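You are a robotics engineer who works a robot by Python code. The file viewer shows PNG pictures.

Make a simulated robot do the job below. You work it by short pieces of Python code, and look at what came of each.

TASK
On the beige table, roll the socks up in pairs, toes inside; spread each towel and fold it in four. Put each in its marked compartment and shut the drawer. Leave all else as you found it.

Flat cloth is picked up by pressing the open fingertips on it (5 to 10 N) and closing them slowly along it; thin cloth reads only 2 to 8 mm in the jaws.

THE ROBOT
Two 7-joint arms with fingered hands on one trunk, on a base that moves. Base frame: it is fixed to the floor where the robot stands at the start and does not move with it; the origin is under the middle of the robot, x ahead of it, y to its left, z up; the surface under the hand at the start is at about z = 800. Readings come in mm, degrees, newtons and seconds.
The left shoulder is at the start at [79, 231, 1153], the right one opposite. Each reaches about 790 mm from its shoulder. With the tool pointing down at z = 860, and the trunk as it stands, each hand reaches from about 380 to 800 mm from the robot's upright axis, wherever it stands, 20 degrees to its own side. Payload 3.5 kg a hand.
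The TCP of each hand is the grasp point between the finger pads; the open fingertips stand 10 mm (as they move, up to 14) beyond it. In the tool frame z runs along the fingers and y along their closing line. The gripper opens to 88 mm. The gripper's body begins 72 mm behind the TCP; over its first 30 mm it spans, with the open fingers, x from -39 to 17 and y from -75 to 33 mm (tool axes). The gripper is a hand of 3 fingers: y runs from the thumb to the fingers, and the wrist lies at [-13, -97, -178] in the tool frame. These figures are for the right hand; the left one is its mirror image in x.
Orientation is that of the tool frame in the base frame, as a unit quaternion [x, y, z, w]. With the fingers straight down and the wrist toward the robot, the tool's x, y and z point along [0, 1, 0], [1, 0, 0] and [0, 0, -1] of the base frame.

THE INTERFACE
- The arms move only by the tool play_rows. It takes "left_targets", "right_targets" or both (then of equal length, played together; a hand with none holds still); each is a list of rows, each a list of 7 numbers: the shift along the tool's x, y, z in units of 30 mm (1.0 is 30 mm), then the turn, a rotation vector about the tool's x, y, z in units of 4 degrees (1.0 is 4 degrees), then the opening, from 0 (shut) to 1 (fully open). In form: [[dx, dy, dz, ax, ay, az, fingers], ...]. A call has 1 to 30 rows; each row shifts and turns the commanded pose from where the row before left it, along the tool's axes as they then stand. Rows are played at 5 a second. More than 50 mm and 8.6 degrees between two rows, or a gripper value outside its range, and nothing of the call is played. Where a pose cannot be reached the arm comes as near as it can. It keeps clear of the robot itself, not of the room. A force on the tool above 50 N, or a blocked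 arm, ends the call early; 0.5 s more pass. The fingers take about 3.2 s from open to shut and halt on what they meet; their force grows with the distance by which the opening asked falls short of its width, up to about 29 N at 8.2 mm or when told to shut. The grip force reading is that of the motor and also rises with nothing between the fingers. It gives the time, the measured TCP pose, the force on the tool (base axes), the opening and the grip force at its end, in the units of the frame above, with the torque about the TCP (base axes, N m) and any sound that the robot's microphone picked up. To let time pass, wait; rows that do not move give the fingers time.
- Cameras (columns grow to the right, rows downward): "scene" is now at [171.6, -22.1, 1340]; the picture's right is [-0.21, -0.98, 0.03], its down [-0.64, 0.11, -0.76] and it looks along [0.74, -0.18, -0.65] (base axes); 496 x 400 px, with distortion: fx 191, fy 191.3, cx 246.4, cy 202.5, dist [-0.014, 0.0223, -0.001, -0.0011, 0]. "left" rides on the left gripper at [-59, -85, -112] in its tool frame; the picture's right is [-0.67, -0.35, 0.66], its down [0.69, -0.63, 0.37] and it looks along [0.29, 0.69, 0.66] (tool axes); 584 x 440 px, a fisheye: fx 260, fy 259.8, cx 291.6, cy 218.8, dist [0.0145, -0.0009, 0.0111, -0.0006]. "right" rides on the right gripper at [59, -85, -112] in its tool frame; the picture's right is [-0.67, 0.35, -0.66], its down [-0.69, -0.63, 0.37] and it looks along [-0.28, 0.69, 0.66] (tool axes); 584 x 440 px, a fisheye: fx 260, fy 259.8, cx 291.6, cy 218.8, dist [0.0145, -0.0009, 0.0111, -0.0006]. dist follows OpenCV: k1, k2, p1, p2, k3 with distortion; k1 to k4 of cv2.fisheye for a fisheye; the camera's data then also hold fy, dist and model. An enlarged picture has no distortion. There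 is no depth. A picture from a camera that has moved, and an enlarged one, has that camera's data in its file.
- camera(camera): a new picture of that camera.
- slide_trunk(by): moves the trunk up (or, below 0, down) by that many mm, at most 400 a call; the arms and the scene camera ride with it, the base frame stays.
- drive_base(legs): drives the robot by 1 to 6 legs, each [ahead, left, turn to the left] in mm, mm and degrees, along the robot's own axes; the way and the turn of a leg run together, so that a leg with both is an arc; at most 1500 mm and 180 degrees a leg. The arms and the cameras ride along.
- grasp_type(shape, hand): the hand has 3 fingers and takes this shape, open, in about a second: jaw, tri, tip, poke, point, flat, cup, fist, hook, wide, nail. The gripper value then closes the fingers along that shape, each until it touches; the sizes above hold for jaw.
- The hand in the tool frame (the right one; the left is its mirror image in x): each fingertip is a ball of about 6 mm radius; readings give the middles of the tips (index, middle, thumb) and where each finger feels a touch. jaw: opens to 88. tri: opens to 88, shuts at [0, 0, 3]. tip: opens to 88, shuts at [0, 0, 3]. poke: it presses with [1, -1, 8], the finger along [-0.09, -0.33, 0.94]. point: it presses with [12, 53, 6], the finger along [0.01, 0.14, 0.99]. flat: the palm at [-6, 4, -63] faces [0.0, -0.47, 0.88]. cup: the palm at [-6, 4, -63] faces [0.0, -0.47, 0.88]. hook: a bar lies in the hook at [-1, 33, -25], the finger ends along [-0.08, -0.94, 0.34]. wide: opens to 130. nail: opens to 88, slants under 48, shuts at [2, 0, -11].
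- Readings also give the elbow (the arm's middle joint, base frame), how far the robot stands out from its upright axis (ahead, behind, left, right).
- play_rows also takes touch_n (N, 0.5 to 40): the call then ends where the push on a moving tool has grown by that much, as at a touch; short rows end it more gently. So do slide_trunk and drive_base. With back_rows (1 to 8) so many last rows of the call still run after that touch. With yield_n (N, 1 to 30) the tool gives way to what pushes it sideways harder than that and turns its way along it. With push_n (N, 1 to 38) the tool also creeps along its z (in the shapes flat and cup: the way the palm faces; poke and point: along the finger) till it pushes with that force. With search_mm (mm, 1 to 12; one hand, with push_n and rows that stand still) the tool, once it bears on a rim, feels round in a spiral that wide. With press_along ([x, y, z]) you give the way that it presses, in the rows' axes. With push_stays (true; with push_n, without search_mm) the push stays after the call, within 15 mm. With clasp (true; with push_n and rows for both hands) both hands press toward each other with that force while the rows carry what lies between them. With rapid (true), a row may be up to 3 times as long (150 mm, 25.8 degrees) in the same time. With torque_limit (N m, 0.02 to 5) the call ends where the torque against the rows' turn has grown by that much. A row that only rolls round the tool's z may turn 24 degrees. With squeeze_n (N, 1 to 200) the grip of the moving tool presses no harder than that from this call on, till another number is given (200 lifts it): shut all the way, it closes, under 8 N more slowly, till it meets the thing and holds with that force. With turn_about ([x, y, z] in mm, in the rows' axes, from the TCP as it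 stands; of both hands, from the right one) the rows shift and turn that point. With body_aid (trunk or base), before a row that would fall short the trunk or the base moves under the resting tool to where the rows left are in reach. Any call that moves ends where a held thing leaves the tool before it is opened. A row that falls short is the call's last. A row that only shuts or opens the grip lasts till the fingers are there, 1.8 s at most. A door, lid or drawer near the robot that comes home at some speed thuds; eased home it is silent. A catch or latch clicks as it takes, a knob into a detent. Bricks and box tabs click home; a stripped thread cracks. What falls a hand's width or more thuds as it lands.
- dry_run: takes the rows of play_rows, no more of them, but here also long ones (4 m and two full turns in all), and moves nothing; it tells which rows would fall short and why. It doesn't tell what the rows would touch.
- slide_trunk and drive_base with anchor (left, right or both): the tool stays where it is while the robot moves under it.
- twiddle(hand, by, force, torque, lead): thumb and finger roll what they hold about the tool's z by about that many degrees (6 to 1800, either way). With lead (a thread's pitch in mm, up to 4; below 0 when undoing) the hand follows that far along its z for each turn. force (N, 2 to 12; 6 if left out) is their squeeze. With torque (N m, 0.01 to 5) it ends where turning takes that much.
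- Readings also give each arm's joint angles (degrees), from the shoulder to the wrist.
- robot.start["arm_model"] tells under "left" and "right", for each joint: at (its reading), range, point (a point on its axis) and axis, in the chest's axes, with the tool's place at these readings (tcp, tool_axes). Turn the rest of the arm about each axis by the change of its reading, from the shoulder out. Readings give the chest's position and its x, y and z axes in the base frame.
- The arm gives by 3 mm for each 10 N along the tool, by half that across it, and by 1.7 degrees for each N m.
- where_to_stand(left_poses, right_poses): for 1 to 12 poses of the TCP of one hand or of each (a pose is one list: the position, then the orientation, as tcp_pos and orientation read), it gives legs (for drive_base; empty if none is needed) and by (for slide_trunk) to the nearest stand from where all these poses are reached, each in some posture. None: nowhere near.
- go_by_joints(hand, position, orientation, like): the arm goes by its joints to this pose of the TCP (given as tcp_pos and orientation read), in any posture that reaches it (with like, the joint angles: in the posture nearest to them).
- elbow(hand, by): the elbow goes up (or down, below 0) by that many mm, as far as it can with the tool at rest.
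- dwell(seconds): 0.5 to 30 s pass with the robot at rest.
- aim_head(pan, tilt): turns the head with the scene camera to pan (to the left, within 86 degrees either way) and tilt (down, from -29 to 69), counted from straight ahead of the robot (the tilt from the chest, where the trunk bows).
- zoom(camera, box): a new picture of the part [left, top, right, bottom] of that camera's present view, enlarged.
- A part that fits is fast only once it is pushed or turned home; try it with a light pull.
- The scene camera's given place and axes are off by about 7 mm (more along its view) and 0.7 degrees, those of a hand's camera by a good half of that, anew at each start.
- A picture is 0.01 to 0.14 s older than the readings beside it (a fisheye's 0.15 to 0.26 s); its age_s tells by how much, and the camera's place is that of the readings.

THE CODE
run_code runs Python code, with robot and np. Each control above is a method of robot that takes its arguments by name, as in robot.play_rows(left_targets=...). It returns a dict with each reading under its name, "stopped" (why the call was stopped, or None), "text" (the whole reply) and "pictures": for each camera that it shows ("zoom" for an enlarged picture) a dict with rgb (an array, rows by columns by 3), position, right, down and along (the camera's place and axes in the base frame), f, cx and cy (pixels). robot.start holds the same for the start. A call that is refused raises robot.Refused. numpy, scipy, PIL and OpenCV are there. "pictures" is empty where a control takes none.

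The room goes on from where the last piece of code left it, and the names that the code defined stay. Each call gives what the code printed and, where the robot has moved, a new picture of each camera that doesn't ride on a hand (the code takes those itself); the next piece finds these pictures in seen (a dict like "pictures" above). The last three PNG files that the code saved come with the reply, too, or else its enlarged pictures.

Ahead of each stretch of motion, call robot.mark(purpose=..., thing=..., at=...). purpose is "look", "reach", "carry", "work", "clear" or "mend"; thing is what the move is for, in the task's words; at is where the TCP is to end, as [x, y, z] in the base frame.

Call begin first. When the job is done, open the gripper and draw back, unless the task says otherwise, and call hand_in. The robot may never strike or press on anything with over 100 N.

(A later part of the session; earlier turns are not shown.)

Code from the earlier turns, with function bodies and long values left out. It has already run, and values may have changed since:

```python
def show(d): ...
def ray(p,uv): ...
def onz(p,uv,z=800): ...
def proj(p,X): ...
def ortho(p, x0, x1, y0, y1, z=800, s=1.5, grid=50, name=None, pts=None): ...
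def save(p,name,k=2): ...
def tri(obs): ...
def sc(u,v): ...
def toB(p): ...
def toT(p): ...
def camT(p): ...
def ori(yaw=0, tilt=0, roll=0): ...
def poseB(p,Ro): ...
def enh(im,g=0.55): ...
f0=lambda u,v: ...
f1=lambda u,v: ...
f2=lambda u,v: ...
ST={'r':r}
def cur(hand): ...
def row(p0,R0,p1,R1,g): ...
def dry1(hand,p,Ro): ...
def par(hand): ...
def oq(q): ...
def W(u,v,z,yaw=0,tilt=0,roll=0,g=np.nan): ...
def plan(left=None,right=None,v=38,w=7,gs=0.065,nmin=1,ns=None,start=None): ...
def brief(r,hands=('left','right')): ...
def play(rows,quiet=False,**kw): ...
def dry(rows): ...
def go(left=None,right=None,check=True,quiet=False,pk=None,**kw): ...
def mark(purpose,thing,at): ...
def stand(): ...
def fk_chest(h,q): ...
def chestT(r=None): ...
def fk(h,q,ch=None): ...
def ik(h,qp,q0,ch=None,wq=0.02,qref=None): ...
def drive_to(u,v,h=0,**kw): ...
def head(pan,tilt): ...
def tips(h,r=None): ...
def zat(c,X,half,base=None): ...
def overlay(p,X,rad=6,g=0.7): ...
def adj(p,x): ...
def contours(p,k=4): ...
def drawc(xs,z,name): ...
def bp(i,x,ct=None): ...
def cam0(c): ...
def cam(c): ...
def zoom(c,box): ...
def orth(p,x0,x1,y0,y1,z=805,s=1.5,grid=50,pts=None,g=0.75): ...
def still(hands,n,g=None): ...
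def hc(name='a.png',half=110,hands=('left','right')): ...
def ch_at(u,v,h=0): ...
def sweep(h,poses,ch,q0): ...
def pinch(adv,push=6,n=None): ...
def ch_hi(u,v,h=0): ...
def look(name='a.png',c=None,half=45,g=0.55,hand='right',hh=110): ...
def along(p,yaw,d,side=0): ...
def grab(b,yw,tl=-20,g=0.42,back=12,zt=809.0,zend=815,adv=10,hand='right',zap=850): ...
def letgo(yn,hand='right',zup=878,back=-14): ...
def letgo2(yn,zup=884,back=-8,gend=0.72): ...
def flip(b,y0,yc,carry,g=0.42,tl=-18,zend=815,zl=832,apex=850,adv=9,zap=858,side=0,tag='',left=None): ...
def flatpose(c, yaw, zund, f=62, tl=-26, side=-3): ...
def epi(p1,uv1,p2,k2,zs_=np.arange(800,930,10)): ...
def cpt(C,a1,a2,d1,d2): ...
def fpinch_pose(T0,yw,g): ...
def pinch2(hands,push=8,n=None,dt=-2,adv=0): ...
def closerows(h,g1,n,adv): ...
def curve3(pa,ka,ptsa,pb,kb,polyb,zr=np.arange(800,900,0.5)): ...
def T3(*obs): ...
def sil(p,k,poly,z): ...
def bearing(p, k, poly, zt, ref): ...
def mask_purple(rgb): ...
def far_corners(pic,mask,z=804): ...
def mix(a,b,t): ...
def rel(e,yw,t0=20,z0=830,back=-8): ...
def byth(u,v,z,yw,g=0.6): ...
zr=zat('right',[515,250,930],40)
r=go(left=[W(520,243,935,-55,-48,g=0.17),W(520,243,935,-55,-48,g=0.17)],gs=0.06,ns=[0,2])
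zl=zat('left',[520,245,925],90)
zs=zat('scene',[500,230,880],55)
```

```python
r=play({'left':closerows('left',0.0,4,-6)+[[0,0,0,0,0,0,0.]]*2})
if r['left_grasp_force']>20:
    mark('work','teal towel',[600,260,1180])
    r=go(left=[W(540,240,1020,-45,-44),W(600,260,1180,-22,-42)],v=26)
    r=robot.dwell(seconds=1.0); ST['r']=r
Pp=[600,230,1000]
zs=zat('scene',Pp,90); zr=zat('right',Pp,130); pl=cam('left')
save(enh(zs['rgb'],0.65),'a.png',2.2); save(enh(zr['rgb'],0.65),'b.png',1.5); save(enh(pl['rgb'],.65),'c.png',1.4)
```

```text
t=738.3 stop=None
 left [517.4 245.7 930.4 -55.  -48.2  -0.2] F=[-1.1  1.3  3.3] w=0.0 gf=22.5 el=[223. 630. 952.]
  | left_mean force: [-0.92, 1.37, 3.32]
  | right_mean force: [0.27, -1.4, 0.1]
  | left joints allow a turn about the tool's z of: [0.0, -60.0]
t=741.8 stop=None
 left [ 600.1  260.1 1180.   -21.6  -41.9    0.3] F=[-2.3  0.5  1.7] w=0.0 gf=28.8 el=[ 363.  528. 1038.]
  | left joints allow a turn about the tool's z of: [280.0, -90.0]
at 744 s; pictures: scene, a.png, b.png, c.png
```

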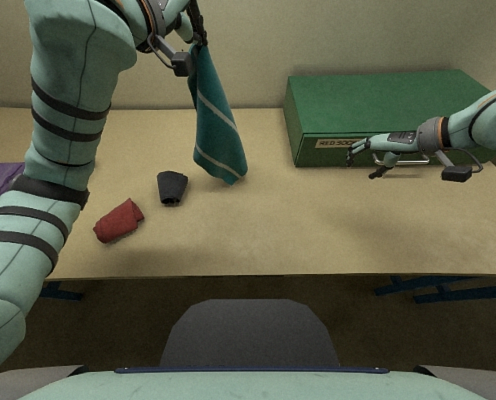

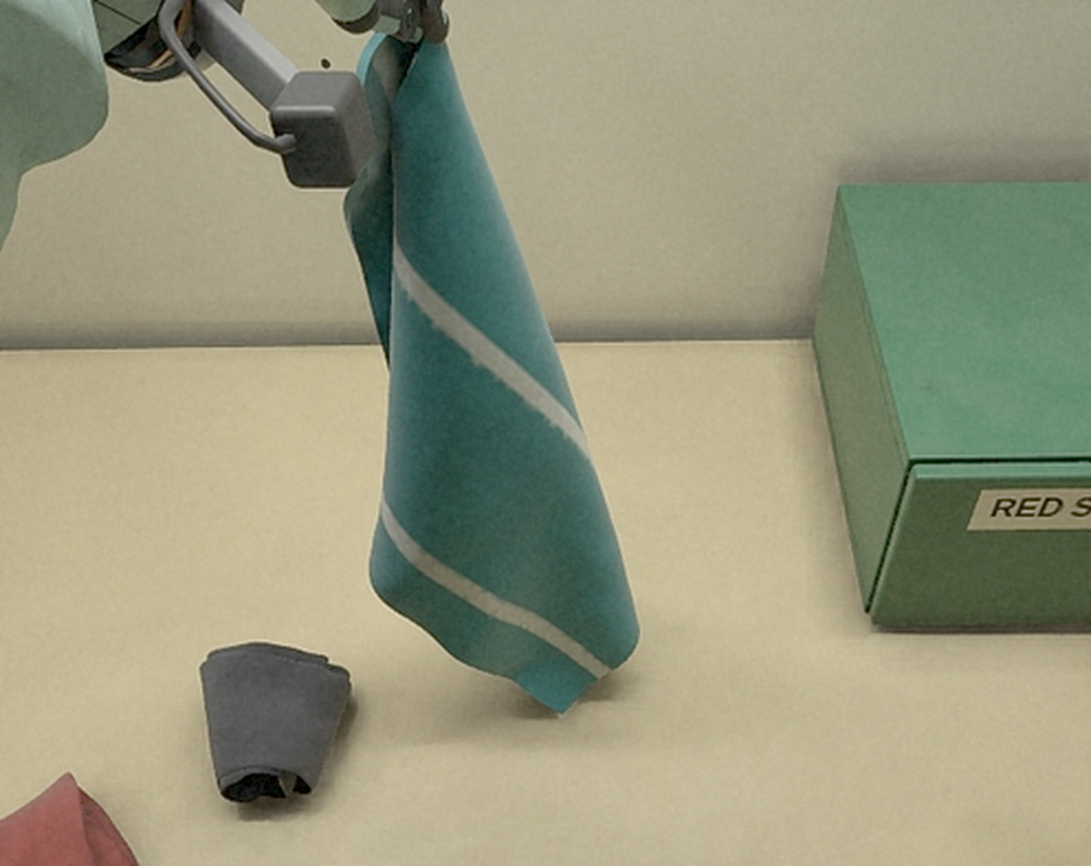

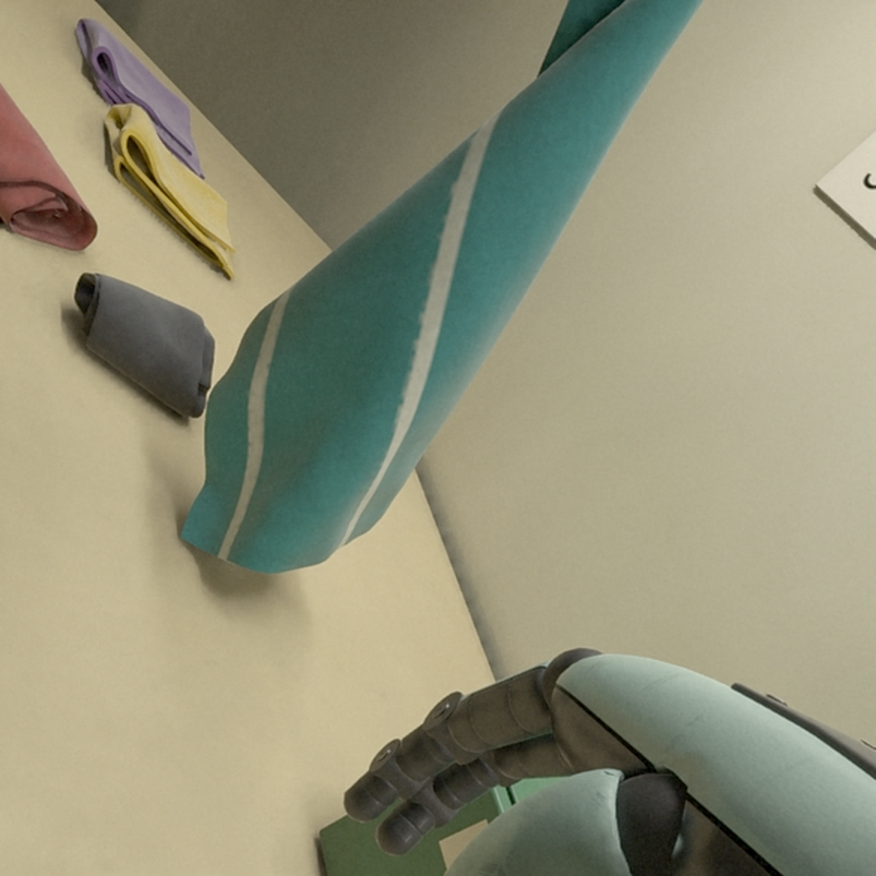

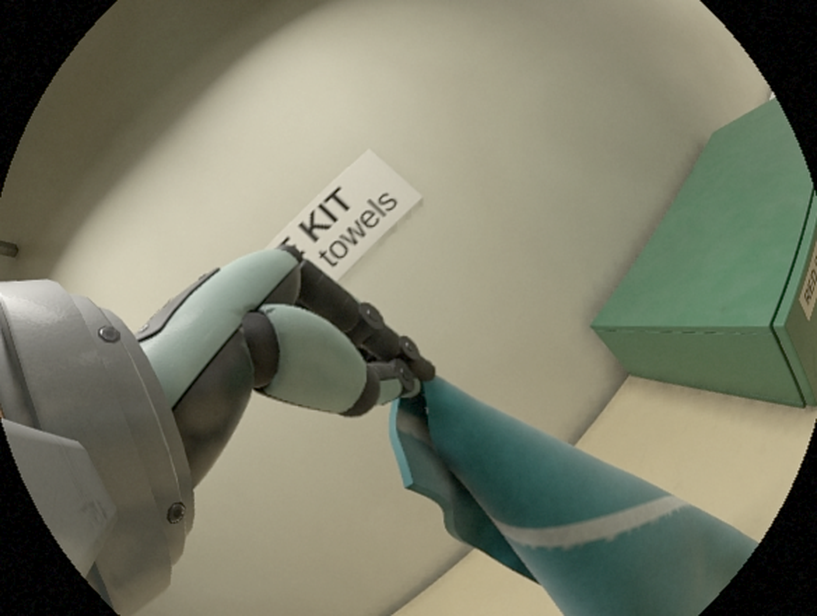

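```python
print(onz(zs,(561/2.2,713/2.2),803))
mark('work','teal towel',[700,330,1065])
r=go(left=[W(635,290,1145,-22,-40),W(700,330,1065,-22,-34)],right=[W(490,10,965,38,-6),W(510,120,900,15,-5,g=0.6)],v=20)
Pp=[610,220,830]
zs=zat('scene',Pp,50); zr=zat('right',Pp,120)
save(enh(zs['rgb'],0.65),'a.png',2.0); save(enh(zr['rgb'],0.65),'b.png',1.5)
```

```text
[[562.7 234.9 803. ]]
t=747.2 stop=None
 left [ 700.2  329.2 1064.4  -22.3  -34.2   -0.1] F=[-1.5  2.6  1.4] w=0.0 gf=29.5 el=[ 338.  554. 1007.]
 right [510.5 119.8 898.6  15.1  -5.   -0.3] F=[ 1.2 -1.2  1.4] w=51.9 gf=0.0 el=[ 341. -201. 1046.]
  | left joints allow a turn about the tool's z of: [120.0, -140.0]
  | right joints allow a turn about the tool's z of: [40.0, -300.0]
at 748 s; pictures: scene, a.png, b.png
```

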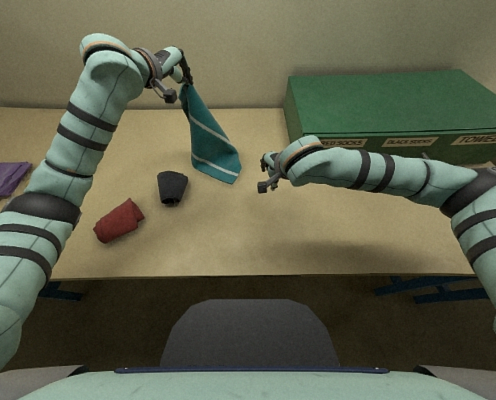

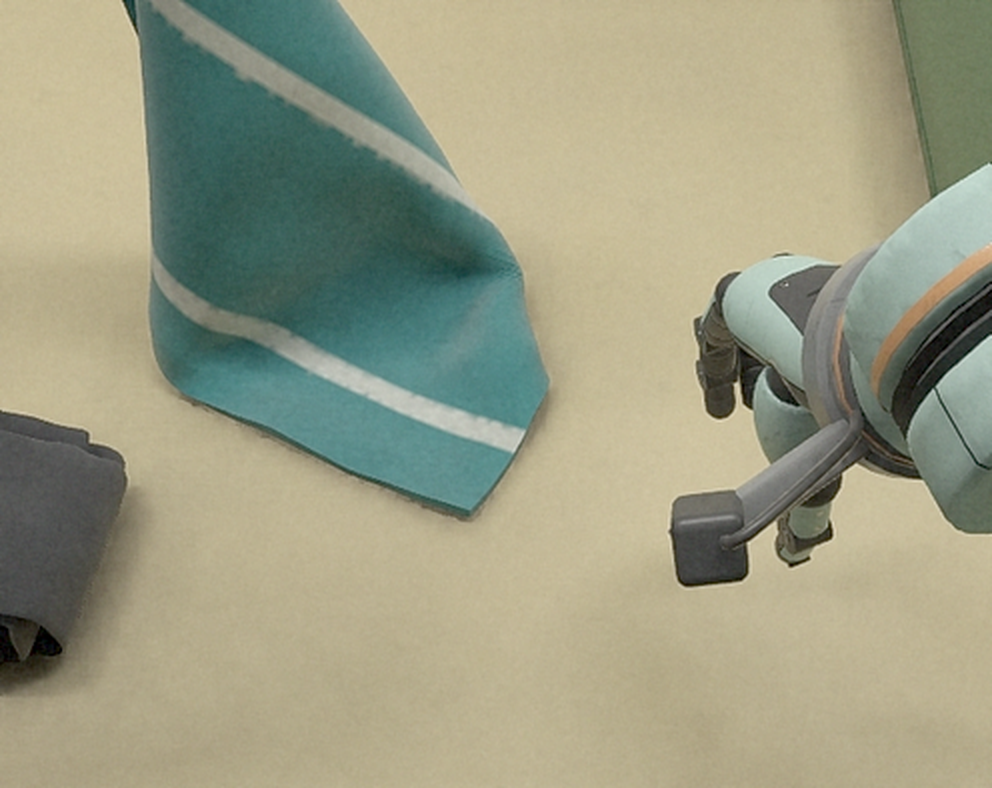

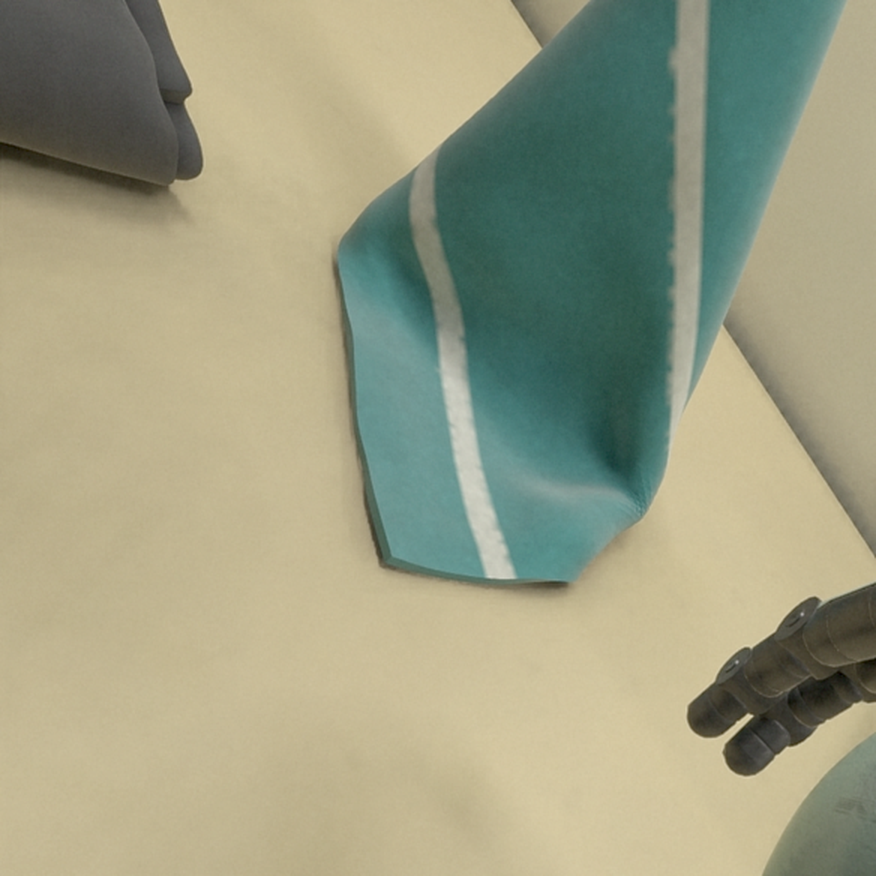

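```python
brief(ST['r'])
```

```text
t=747.2 stop=None
 left [ 700.2  329.2 1064.4  -22.3  -34.2   -0.1] F=[-1.5  2.6  1.4] w=0.0 gf=29.5 el=[ 338.  554. 1007.]
 right [510.5 119.8 898.6  15.1  -5.   -0.3] F=[ 1.2 -1.2  1.4] w=51.9 gf=0.0 el=[ 341. -201. 1046.]
  | left joints allow a turn about the tool's z of: [120.0, -140.0]
  | right joints allow a turn about the tool's z of: [40.0, -300.0]
at 748 s; pictures: none, as the robot has not moved
```

```python
ps=cam('scene'); save(ps,'s.png',2)
zs=zat('scene',(600,280,900),70); save(zs,'z.png',2)
pr=cam('right'); save(pr,'r.png',1.5)
```

```text
at 748 s; pictures: s.png, z.png, r.png
```

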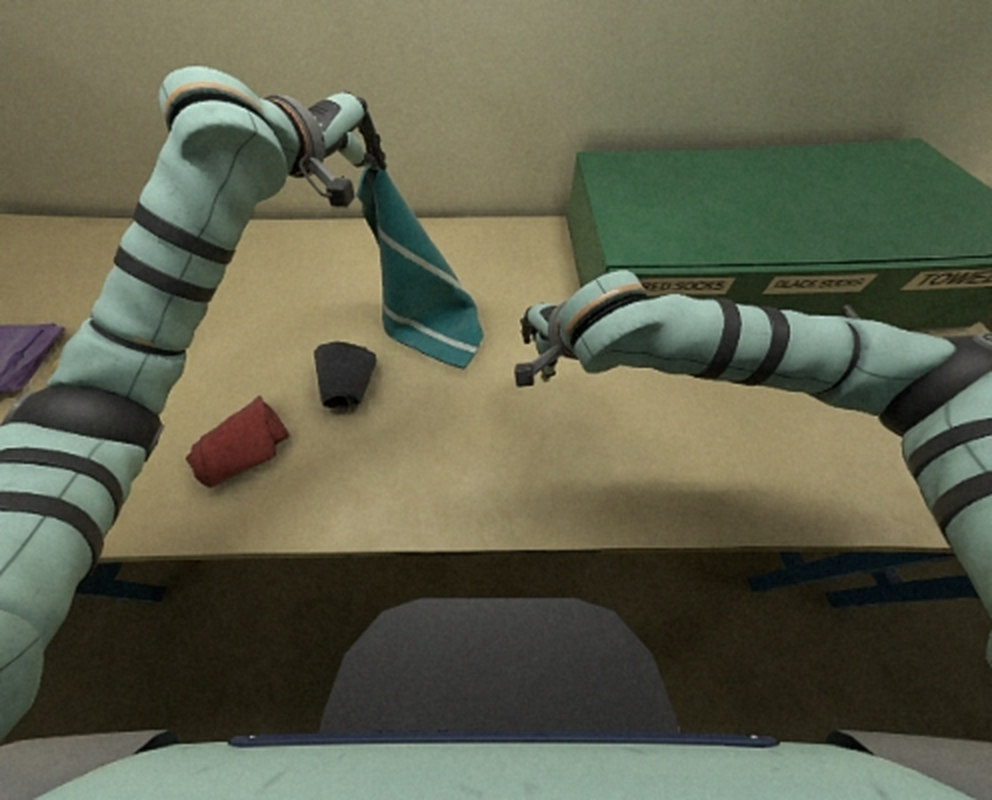

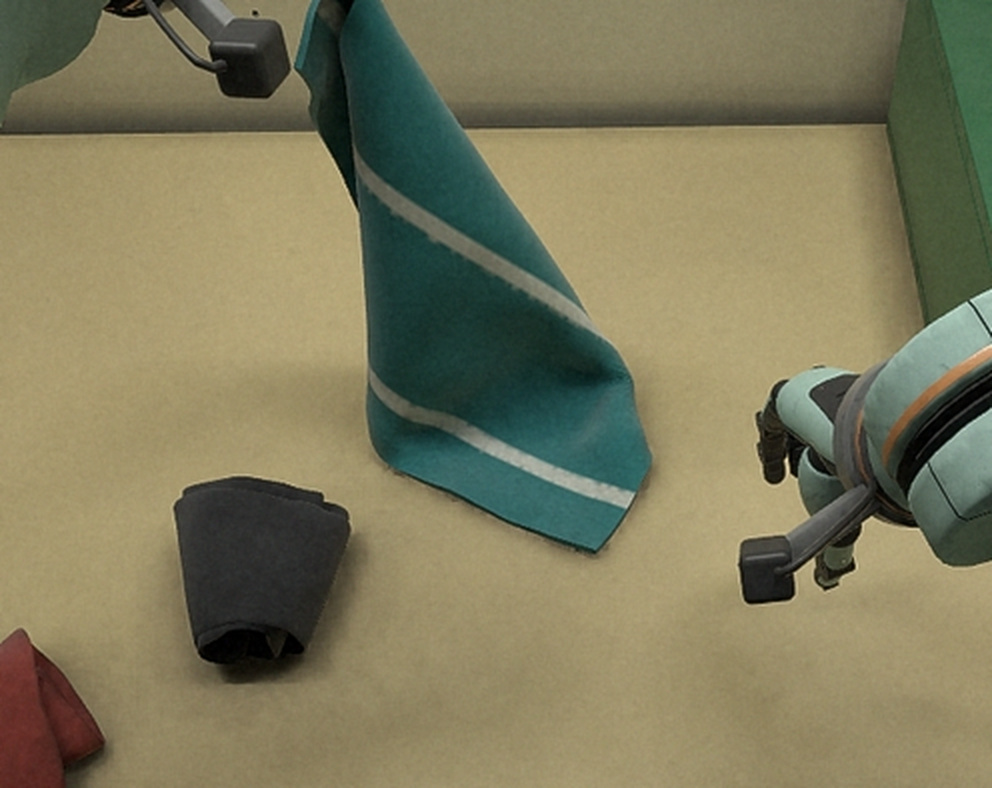

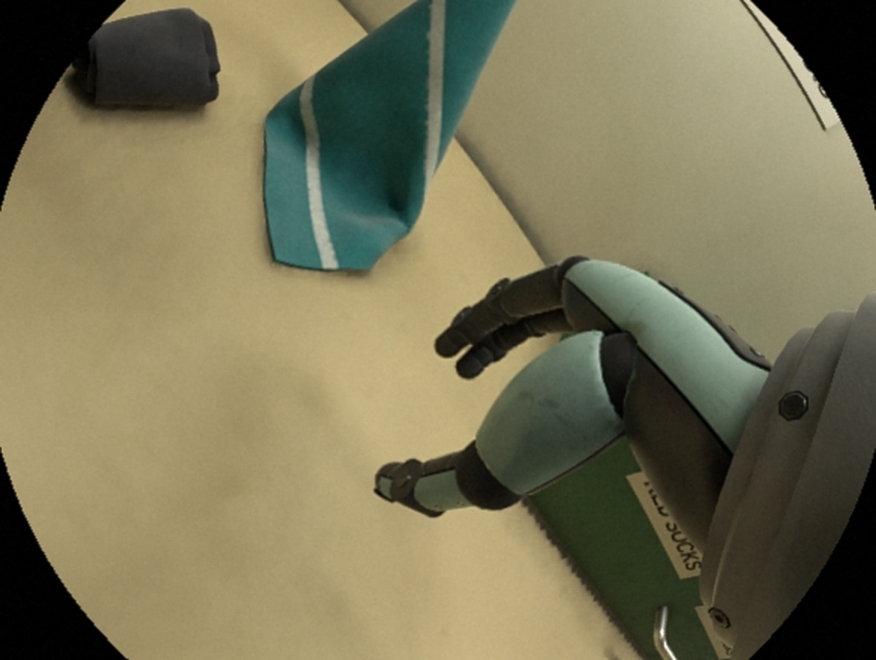

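```python
for uv in [(598,551),(545,535),(490,514),(435,490),(385,465),(652,465),(630,505),(633,380)]:
    print(uv,onz(zs,np.array(uv)/2,804).round(1))
T3((zs,2,(598,551)),(pr,1.5,(275,262)))
T3((zs,2,(652,465)),(pr,1.5,(368,270)))
T3((zs,2,(633,380)),(pr,1.5,(412,232)))
T3((zs,2,(378,455)),(pr,1.5,(266,120)))
for uv in [(275,262),(268,220),(266,170),(266,125),(368,270)]:
    print(uv,onz(pr,np.array(uv)/1.5,804).round(1))
print(tips('left'))
```

```text
(598, 551) [[567.5 232.8 804. ]]
(545, 535) [[580.4 265.5 804. ]]
(490, 514) [[597.6 300.3 804. ]]
(435, 490) [[617.7 336.4 804. ]]
(385, 465) [[639.2 370.6 804. ]]
(652, 465) [[636.  200.2 804. ]]
(630, 505) [[603.2 213.9 804. ]]
(633, 380) [[712.7 213.  804. ]]
[568.4 233.  802.7] [0.1 0.1]
[630.9 198.9 811.3] [1.7 1.7]
[690.8 210.4 826. ] [1.9 1.9]
[657.  380.6 792.4] [1.3 1.3]
(275, 262) [[567.2 232.4 804. ]]
(268, 220) [[582.2 264.7 804. ]]
(266, 170) [[607.8 309.6 804. ]]
(266, 125) [[637.5 361.  804. ]]
(368, 270) [[641.4 199.5 804. ]]
[[ 697.8  325.1 1060.7]
 [ 707.4  337.5 1060.8]
 [ 701.2  331.7 1062.2]]
at 748 s; pictures: none, as the robot has not moved
```

```python
C=np.array([568,233.]); yw=-17
E=along(C,66,22)
c=fpinch_pose(along(E,yw,-8),yw,0.6); print(E,c)
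mark('reach','teal towel corner',(*c,812))
r=go(right=[W(*along(c,yw,-10),858,yw,-4,g=0.6),W(*c,826,yw,-4,g=0.6),W(*c,811.7,yw,-4,g=0.6)],v=[30,14,8])
r=play(still(['right'],4),push_n=8)
print(tips('right'))
look('a.png',hand='right',half=40,hh=100)
```

```text
[576.9 253.1] [600.3 246. ]
t=750.5 stop=None
 right [601.2 247.1 812.9 -17.   -4.   -0.1] F=[ 0.9 -0.7  2.4] w=52.1 gf=0.1 el=[ 367.    9. 1023.]
  | right joints allow a turn about the tool's z of: [30.0, -120.0]
t=751.5 stop=None
 right [601.4 247.1 811.8 -17.   -3.8  -0.1] F=[ 0.8 -1.2  8. ] w=52.1 gf=0.1 el=[ 367.   10. 1023.]
  | left_mean force: [-0.93, 1.73, 2.67]
  | right_mean force: [0.72, -1.0, 6.18]
  | right_touch: [-, -, [2.6, -36.7, 9.2]]
  | right joints allow a turn about the tool's z of: [30.0, -120.0]
[[633.4 243.  811. ]
 [629.7 229.1 810.7]
 [570.  256.8 807.3]]
at 752 s; pictures: scene, a.png
```

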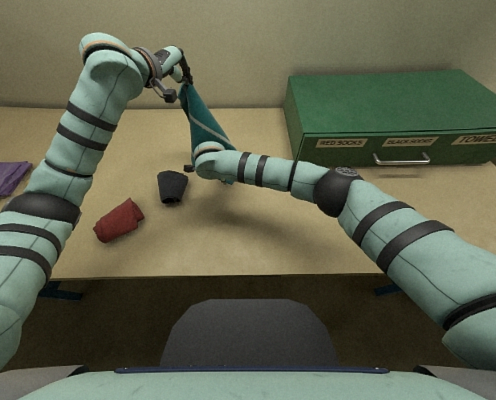

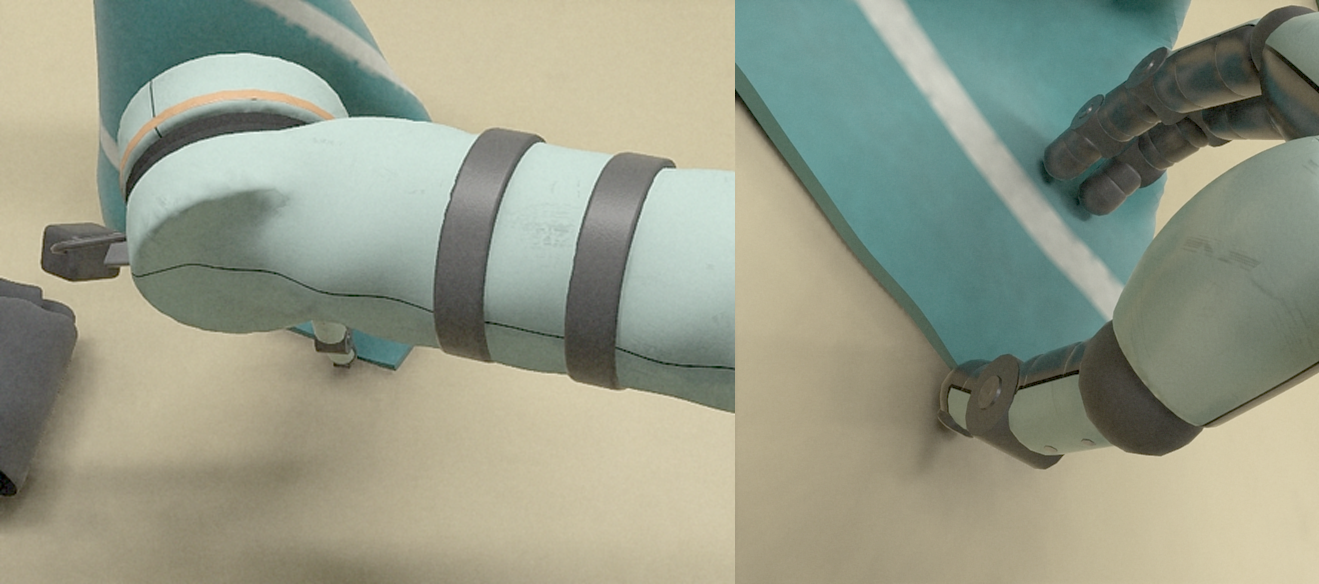

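```python
rows=[[0,0,0,0.19,0,0,0.6]]*2+closerows('right',0,14,18)+[[0,0,0,0,0,0,0.]]*2
r=play({'right':rows},push_n=8)
look('a.png',hand='right',half=40,hh=100)
```

```text
t=755.3 stop=None
 right [618.8 242.2 811.4 -17.3  -2.8  -0. ] F=[-1.4  0.9  8.1] w=9.7 gf=29.2 el=[ 368.   15. 1028.]
  | left_mean force: [-1.61, 3.42, 1.84]
  | right_mean force: [-1.39, 1.38, 8.2]
  | right joints allow a turn about the tool's z of: [30.0, -110.0]
at 755 s; pictures: scene, a.png
```

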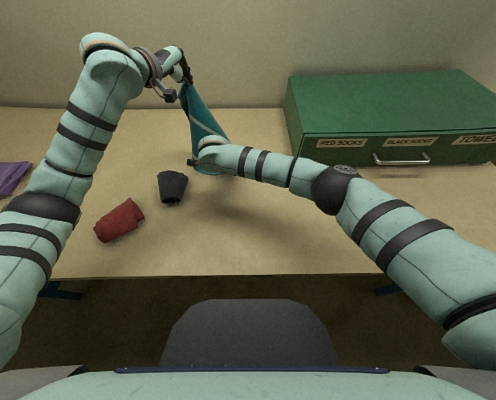

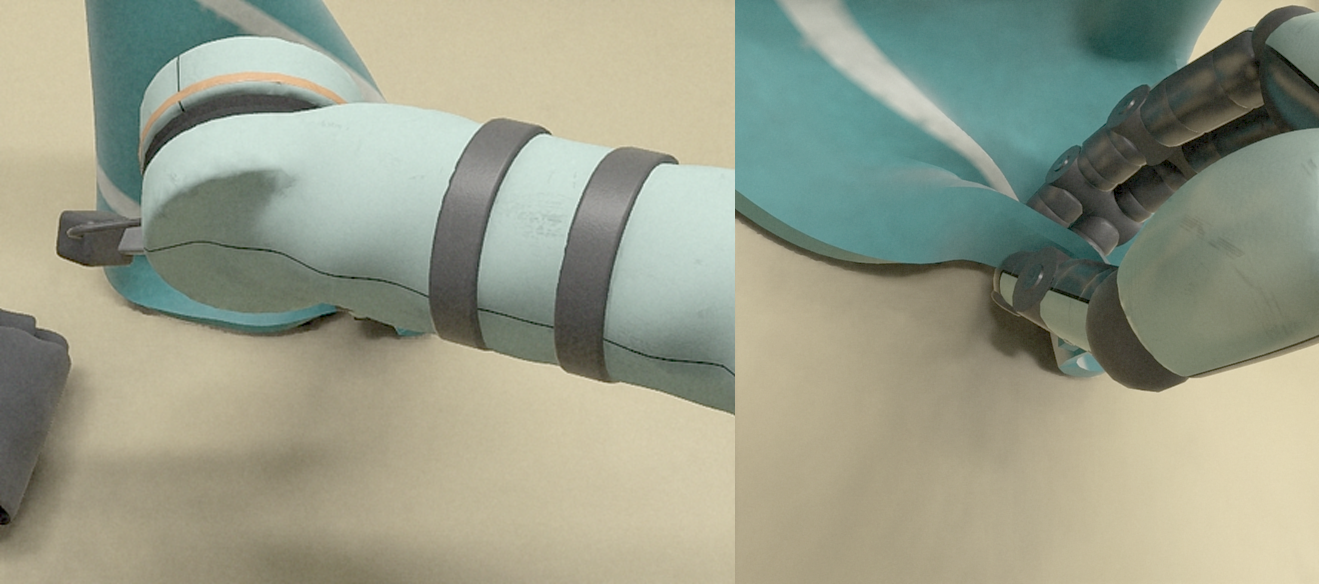

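```python
mark('work','teal towel: hang it from one corner',(540,110,1210))
r=go(right=[W(600,205,865,-8,-8),W(560,120,1050,10,-24),W(540,105,1205,14,-35)],
     left=[W(692,335,1064,-22,-34),W(650,345,1052,-24,-32),W(595,320,1020,-28,-28)],v=[22,32,32])
ps=cam('scene'); save(ps,'s.png',2)
hc('a.png',170)
```

```text
t=758.8 stop=None
 left [ 594.7  319.1 1020.5  -27.6  -27.7   -0.1] F=[-0.2  2.4  2.4] w=0.0 gf=29.3 el=[293. 595. 982.]
 right [ 540.6  101.8 1201.6   14.2  -35.1    0.1] F=[ 2.1  0.2 -0.8] w=6.2 gf=29.2 el=[ 339. -222. 1190.]
  | left joints allow a turn about the tool's z of: [270.0, -110.0]
  | right joints allow a turn about the tool's z of: [40.0, -150.0]
at 760 s; pictures: scene, s.png, a.png
```

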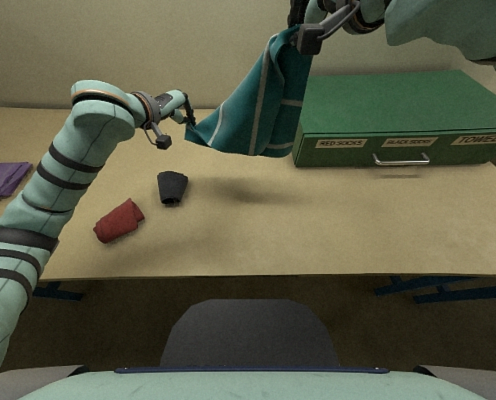

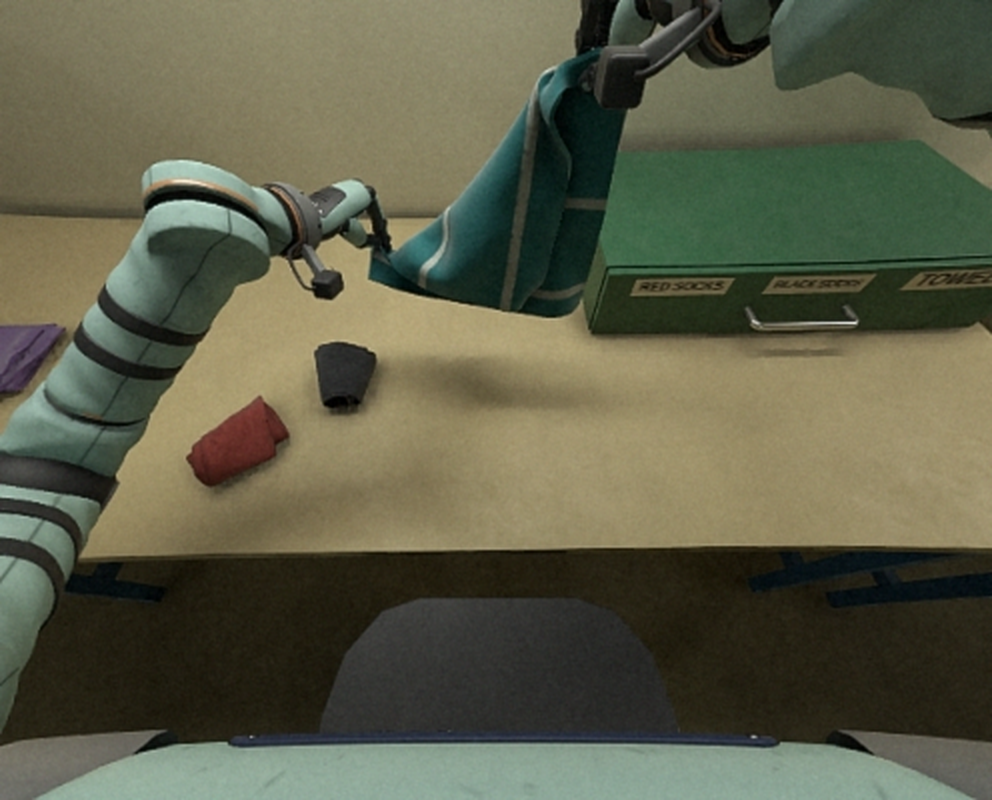

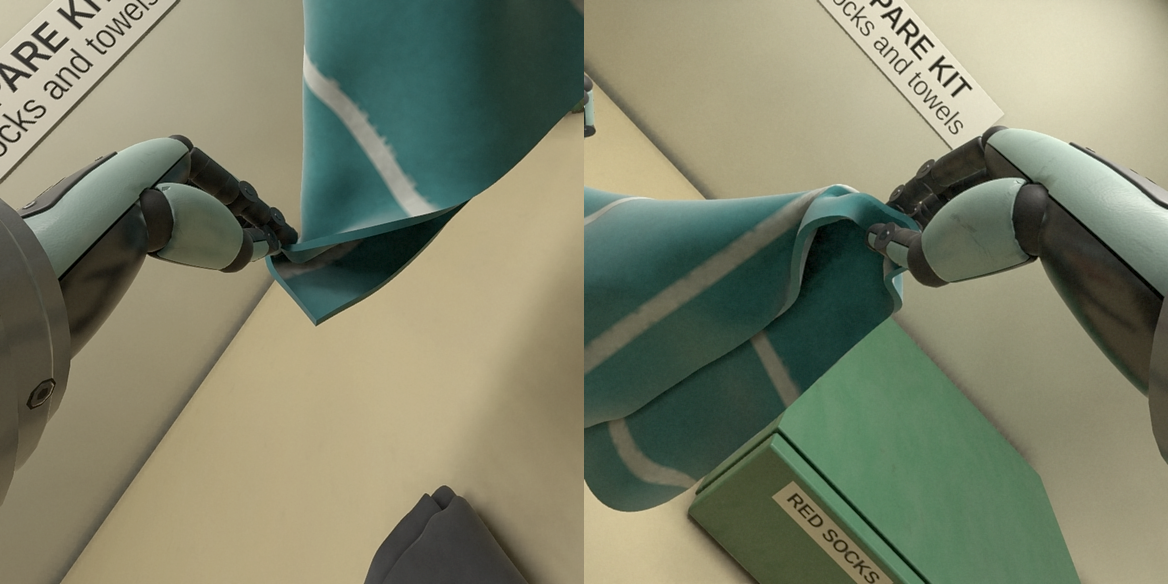

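```python
mark('clear','teal towel: left hand lets go',(560,330,1010))
r=go(left=[W(596,312,1022,-28,-24,g=0.3),W(585,322,1028,-28,-16,g=0.6),W(545,345,1030,-20,-10,g=0.6)],v=[14,14,20],gs=0.09)
ps=cam('scene'); save(ps,'s.png',2)
zs=zat('scene',(560,130,1000),90); save(zs,'z.png',2)
pl=cam('left'); save(pl,'l.png',1.5)
```

```text
t=762.4 stop=None
 left [ 545.6  345.8 1029.7  -20.2  -10.3    0.1] F=[ 1.1 -0.7  1.6] w=51.9 gf=0.0 el=[ 308.  619. 1047.]
  | left joints allow a turn about the tool's z of: [120.0, -60.0]
at 764 s; pictures: scene, s.png, z.png, l.png
```

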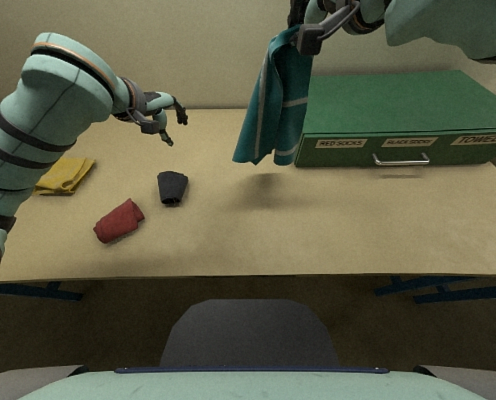

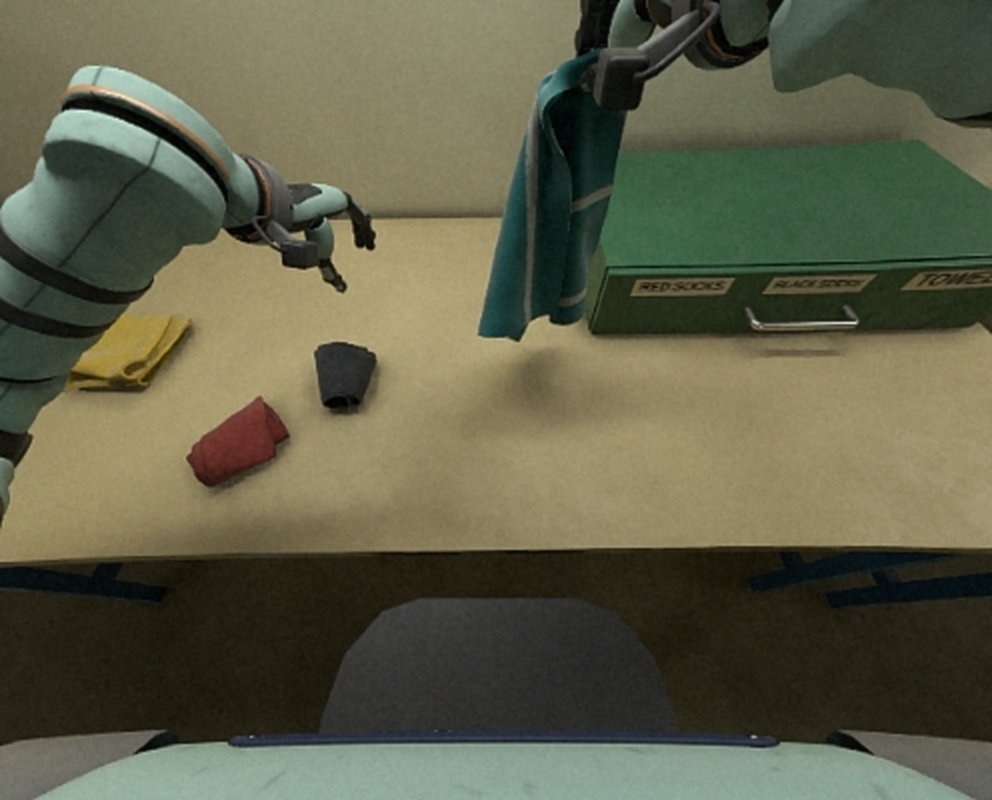

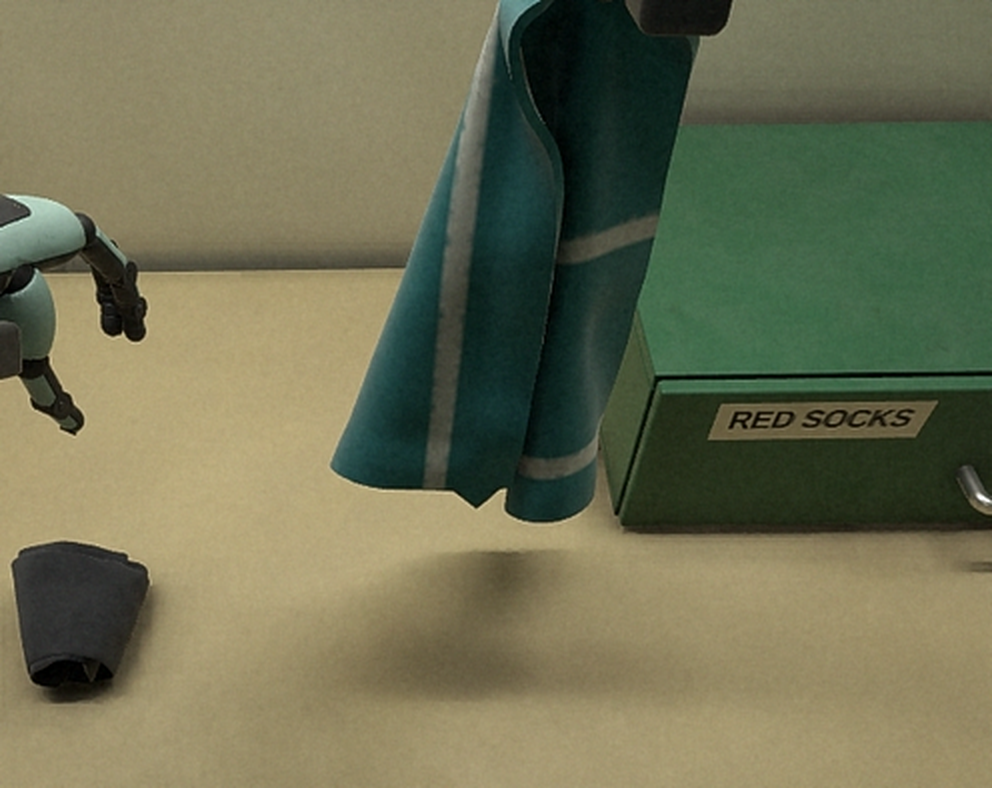

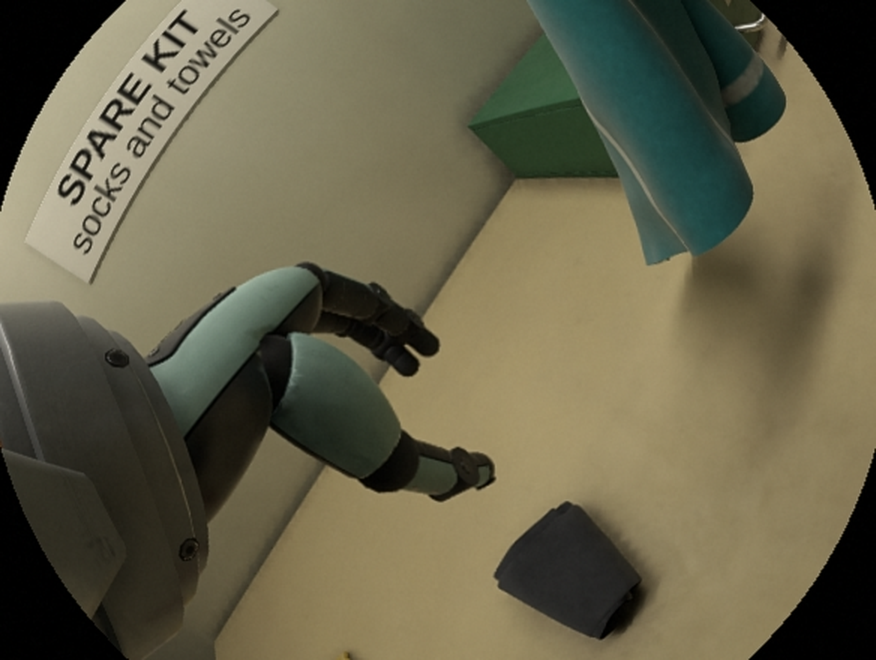

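```python
zr=zat('right',(520,130,980),110); save(enh(zr['rgb'],.7),'r.png',1.5)
zl=zat('left',(520,130,960),90); save(enh(zl['rgb'],.7),'l.png',1.5)
zs=zat('scene',(540,125,960),50); save(enh(zs['rgb'],.7),'z.png',2)
for p in (zr,zl,zs): print(p['rgb'].shape)
```

```text
(584, 584, 3)
(584, 584, 3)
(394, 496, 3)
at 768 s; pictures: r.png, l.png, z.png
```

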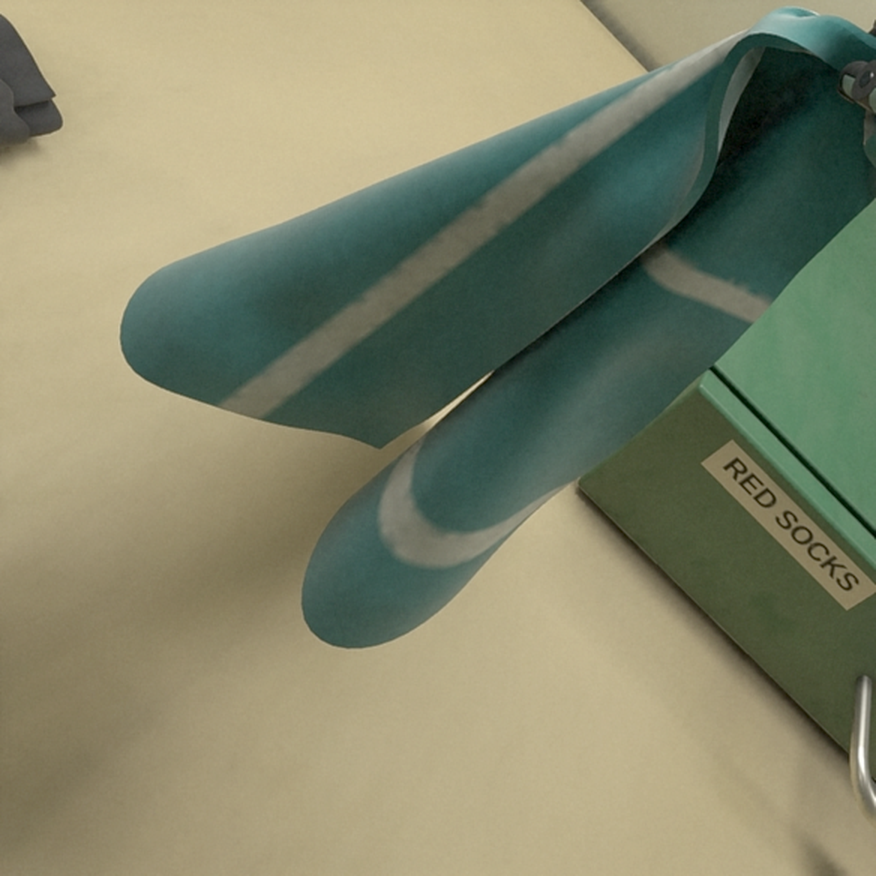

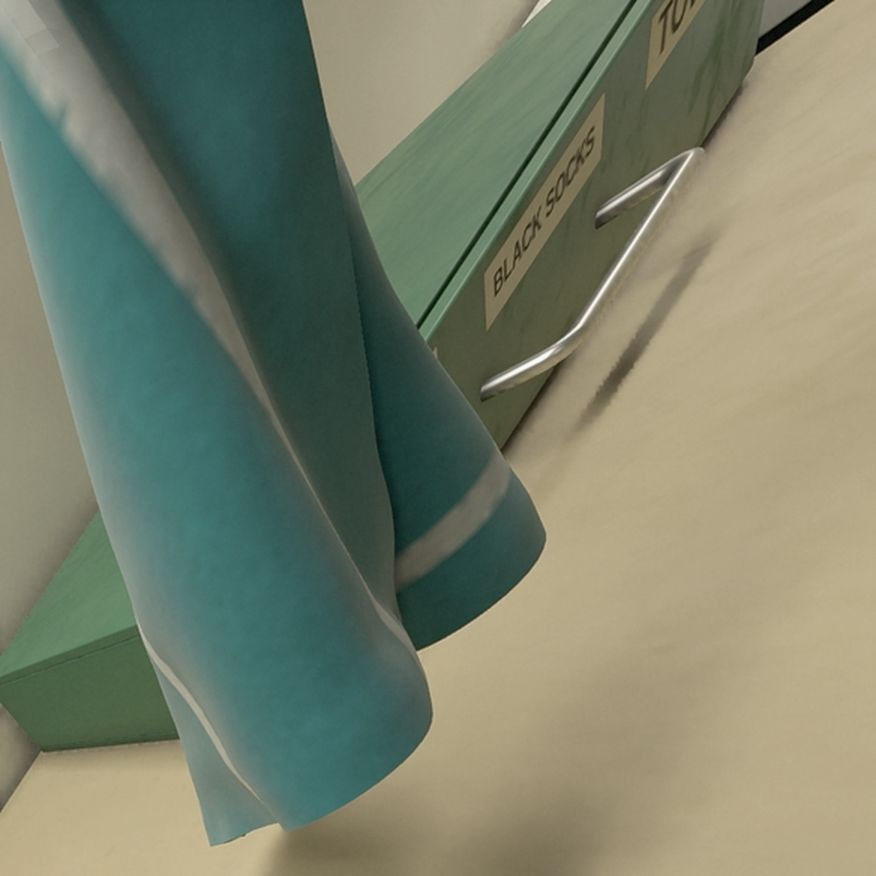

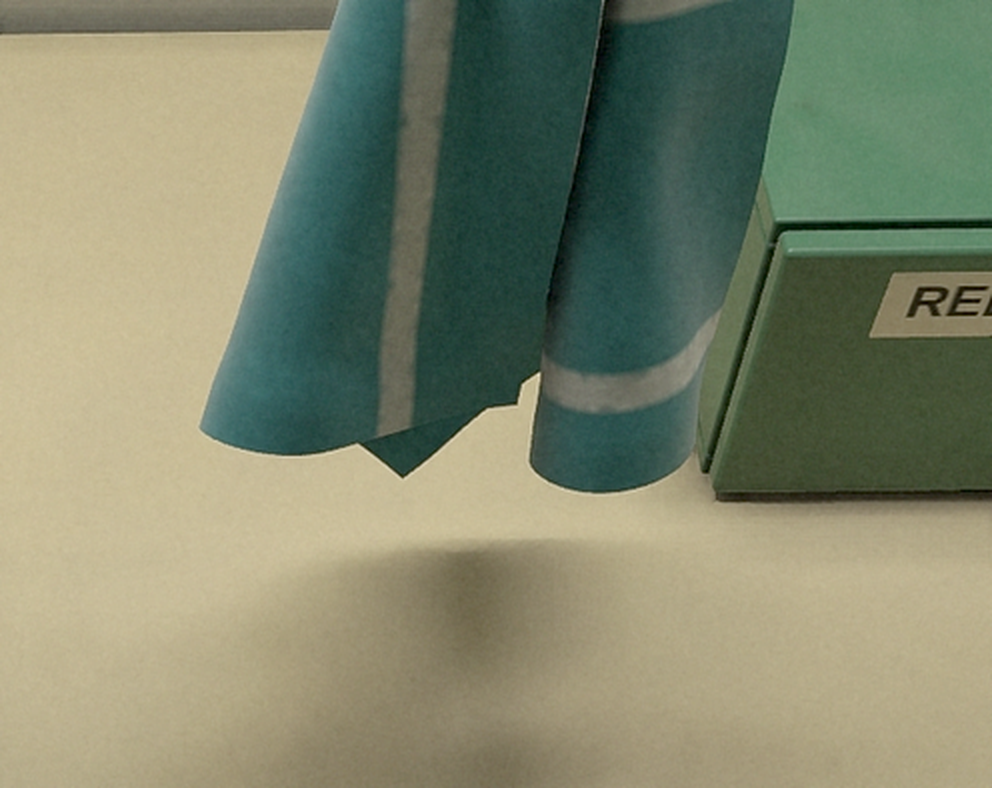

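```python
print('G3'); G3=T3((zs,2,(517,404)),(zr,1.5,(380,448)))
print('stripe end'); S3=T3((zs,2,(396,433)),(zr,1.5,(242,411)))
print('G4'); T3((zs,2,(403,478)),(zl,1.5,(211,846)))
print('left fold'); T3((zs,2,(215,440)),(zr,1.5,(128,370)),(zl,1.5,(400,760)))
print('right fold'); T3((zs,2,(600,492)),(zr,1.5,(320,640)),(zl,1.5,(545,535)))
print(tips('right'))
```

```text
G3
[512.  124.3 983.4] [0.1 0.1]
stripe end
[497.9 163.2 986.2] [0.7 0.7]
G4
[642.2 146.6 819.6] [5. 5.]
left fold
[489.9 205.2 987.9] [12.4 11.2  2.6]
right fold
[491.3  95.9 967.8] [2.9 4.7 5.4]
[[ 552.4  110.  1204.9]
 [ 552.1   94.6 1204.1]
 [ 535.8  106.7 1198.6]]
at 768 s; pictures: none, as the robot has not moved
```

```python
print(proj(zl,G3)*1.5, proj(zl,S3)*1.5)
edge=curve3(zr,1.5,[(380,448),(440,410),(495,371),(560,320),(640,256),(700,195),(715,150)],zs,2,[(517,404),(521,383),(540,370),(547,300),(560,250),(575,180),(590,90),(604,0)],zr=np.arange(900,1200,1.))
print(proj(zl,edge)*1.5)
edge2=curve3(zs,2,[(517,404),(547,300),(575,180),(590,90),(604,0)],zl,1.5,[(300,0),(332,130),(350,240),(365,350),(378,450),(392,520),(395,590),(400,680)],zr=np.arange(900,1200,1.))
st=curve3(zs,2,[(396,433),(402,330),(412,220),(422,110),(432,0)],zl,1.5,[(20,30),(130,180),(215,320),(290,455),(350,560),(405,640),(425,680)],zr=np.arange(900,1200,1.))
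```

```text
[[431.6 586.8]] [[426.7 661. ]]
(380, 448) [505.3 124.6 999. ] 0.1
(440, 410) [ 508.8  120.2 1022. ] 0.2
(495, 371) [573.5 111.6 935. ] 0.2
(560, 320) [ 530.3  113.4 1051. ] 0.1
(640, 256) [ 554.1  108.4 1069. ] 0.3
(700, 195) [ 621.4  103.4 1052. ] 28.4
(715, 150) [ 699.2  113.9 1022. ] 104.1
[[454.7 536.8]
 [439.7 458.6]
 [294.9 691.2]
 [344.6 387. ]
 [254.3 368.7]
 [126.7 512.3]
 [ 48.  629.4]]
(517, 404) [523.7 122.1 972. ] 0.8
(547, 300) [ 522.4  117.7 1015. ] 1.4
(575, 180) [ 523.9  114.6 1055. ] 0.6
(590, 90) [ 524.   114.4 1082. ] 3.4
(604, 0) [ 524.4  114.3 1106. ] 3.4
(396, 433) [500.6 162.4 983. ] 1.3
(402, 330) [ 509.1  161.4 1016. ] 1.3
(412, 220) [ 518.3  159.4 1047. ] 3.2
(422, 110) [ 525.3  157.7 1076. ] 3.3
(432, 0) [ 532.2  156.2 1102. ] 4.7
at 768 s; pictures: none, as the robot has not moved
```

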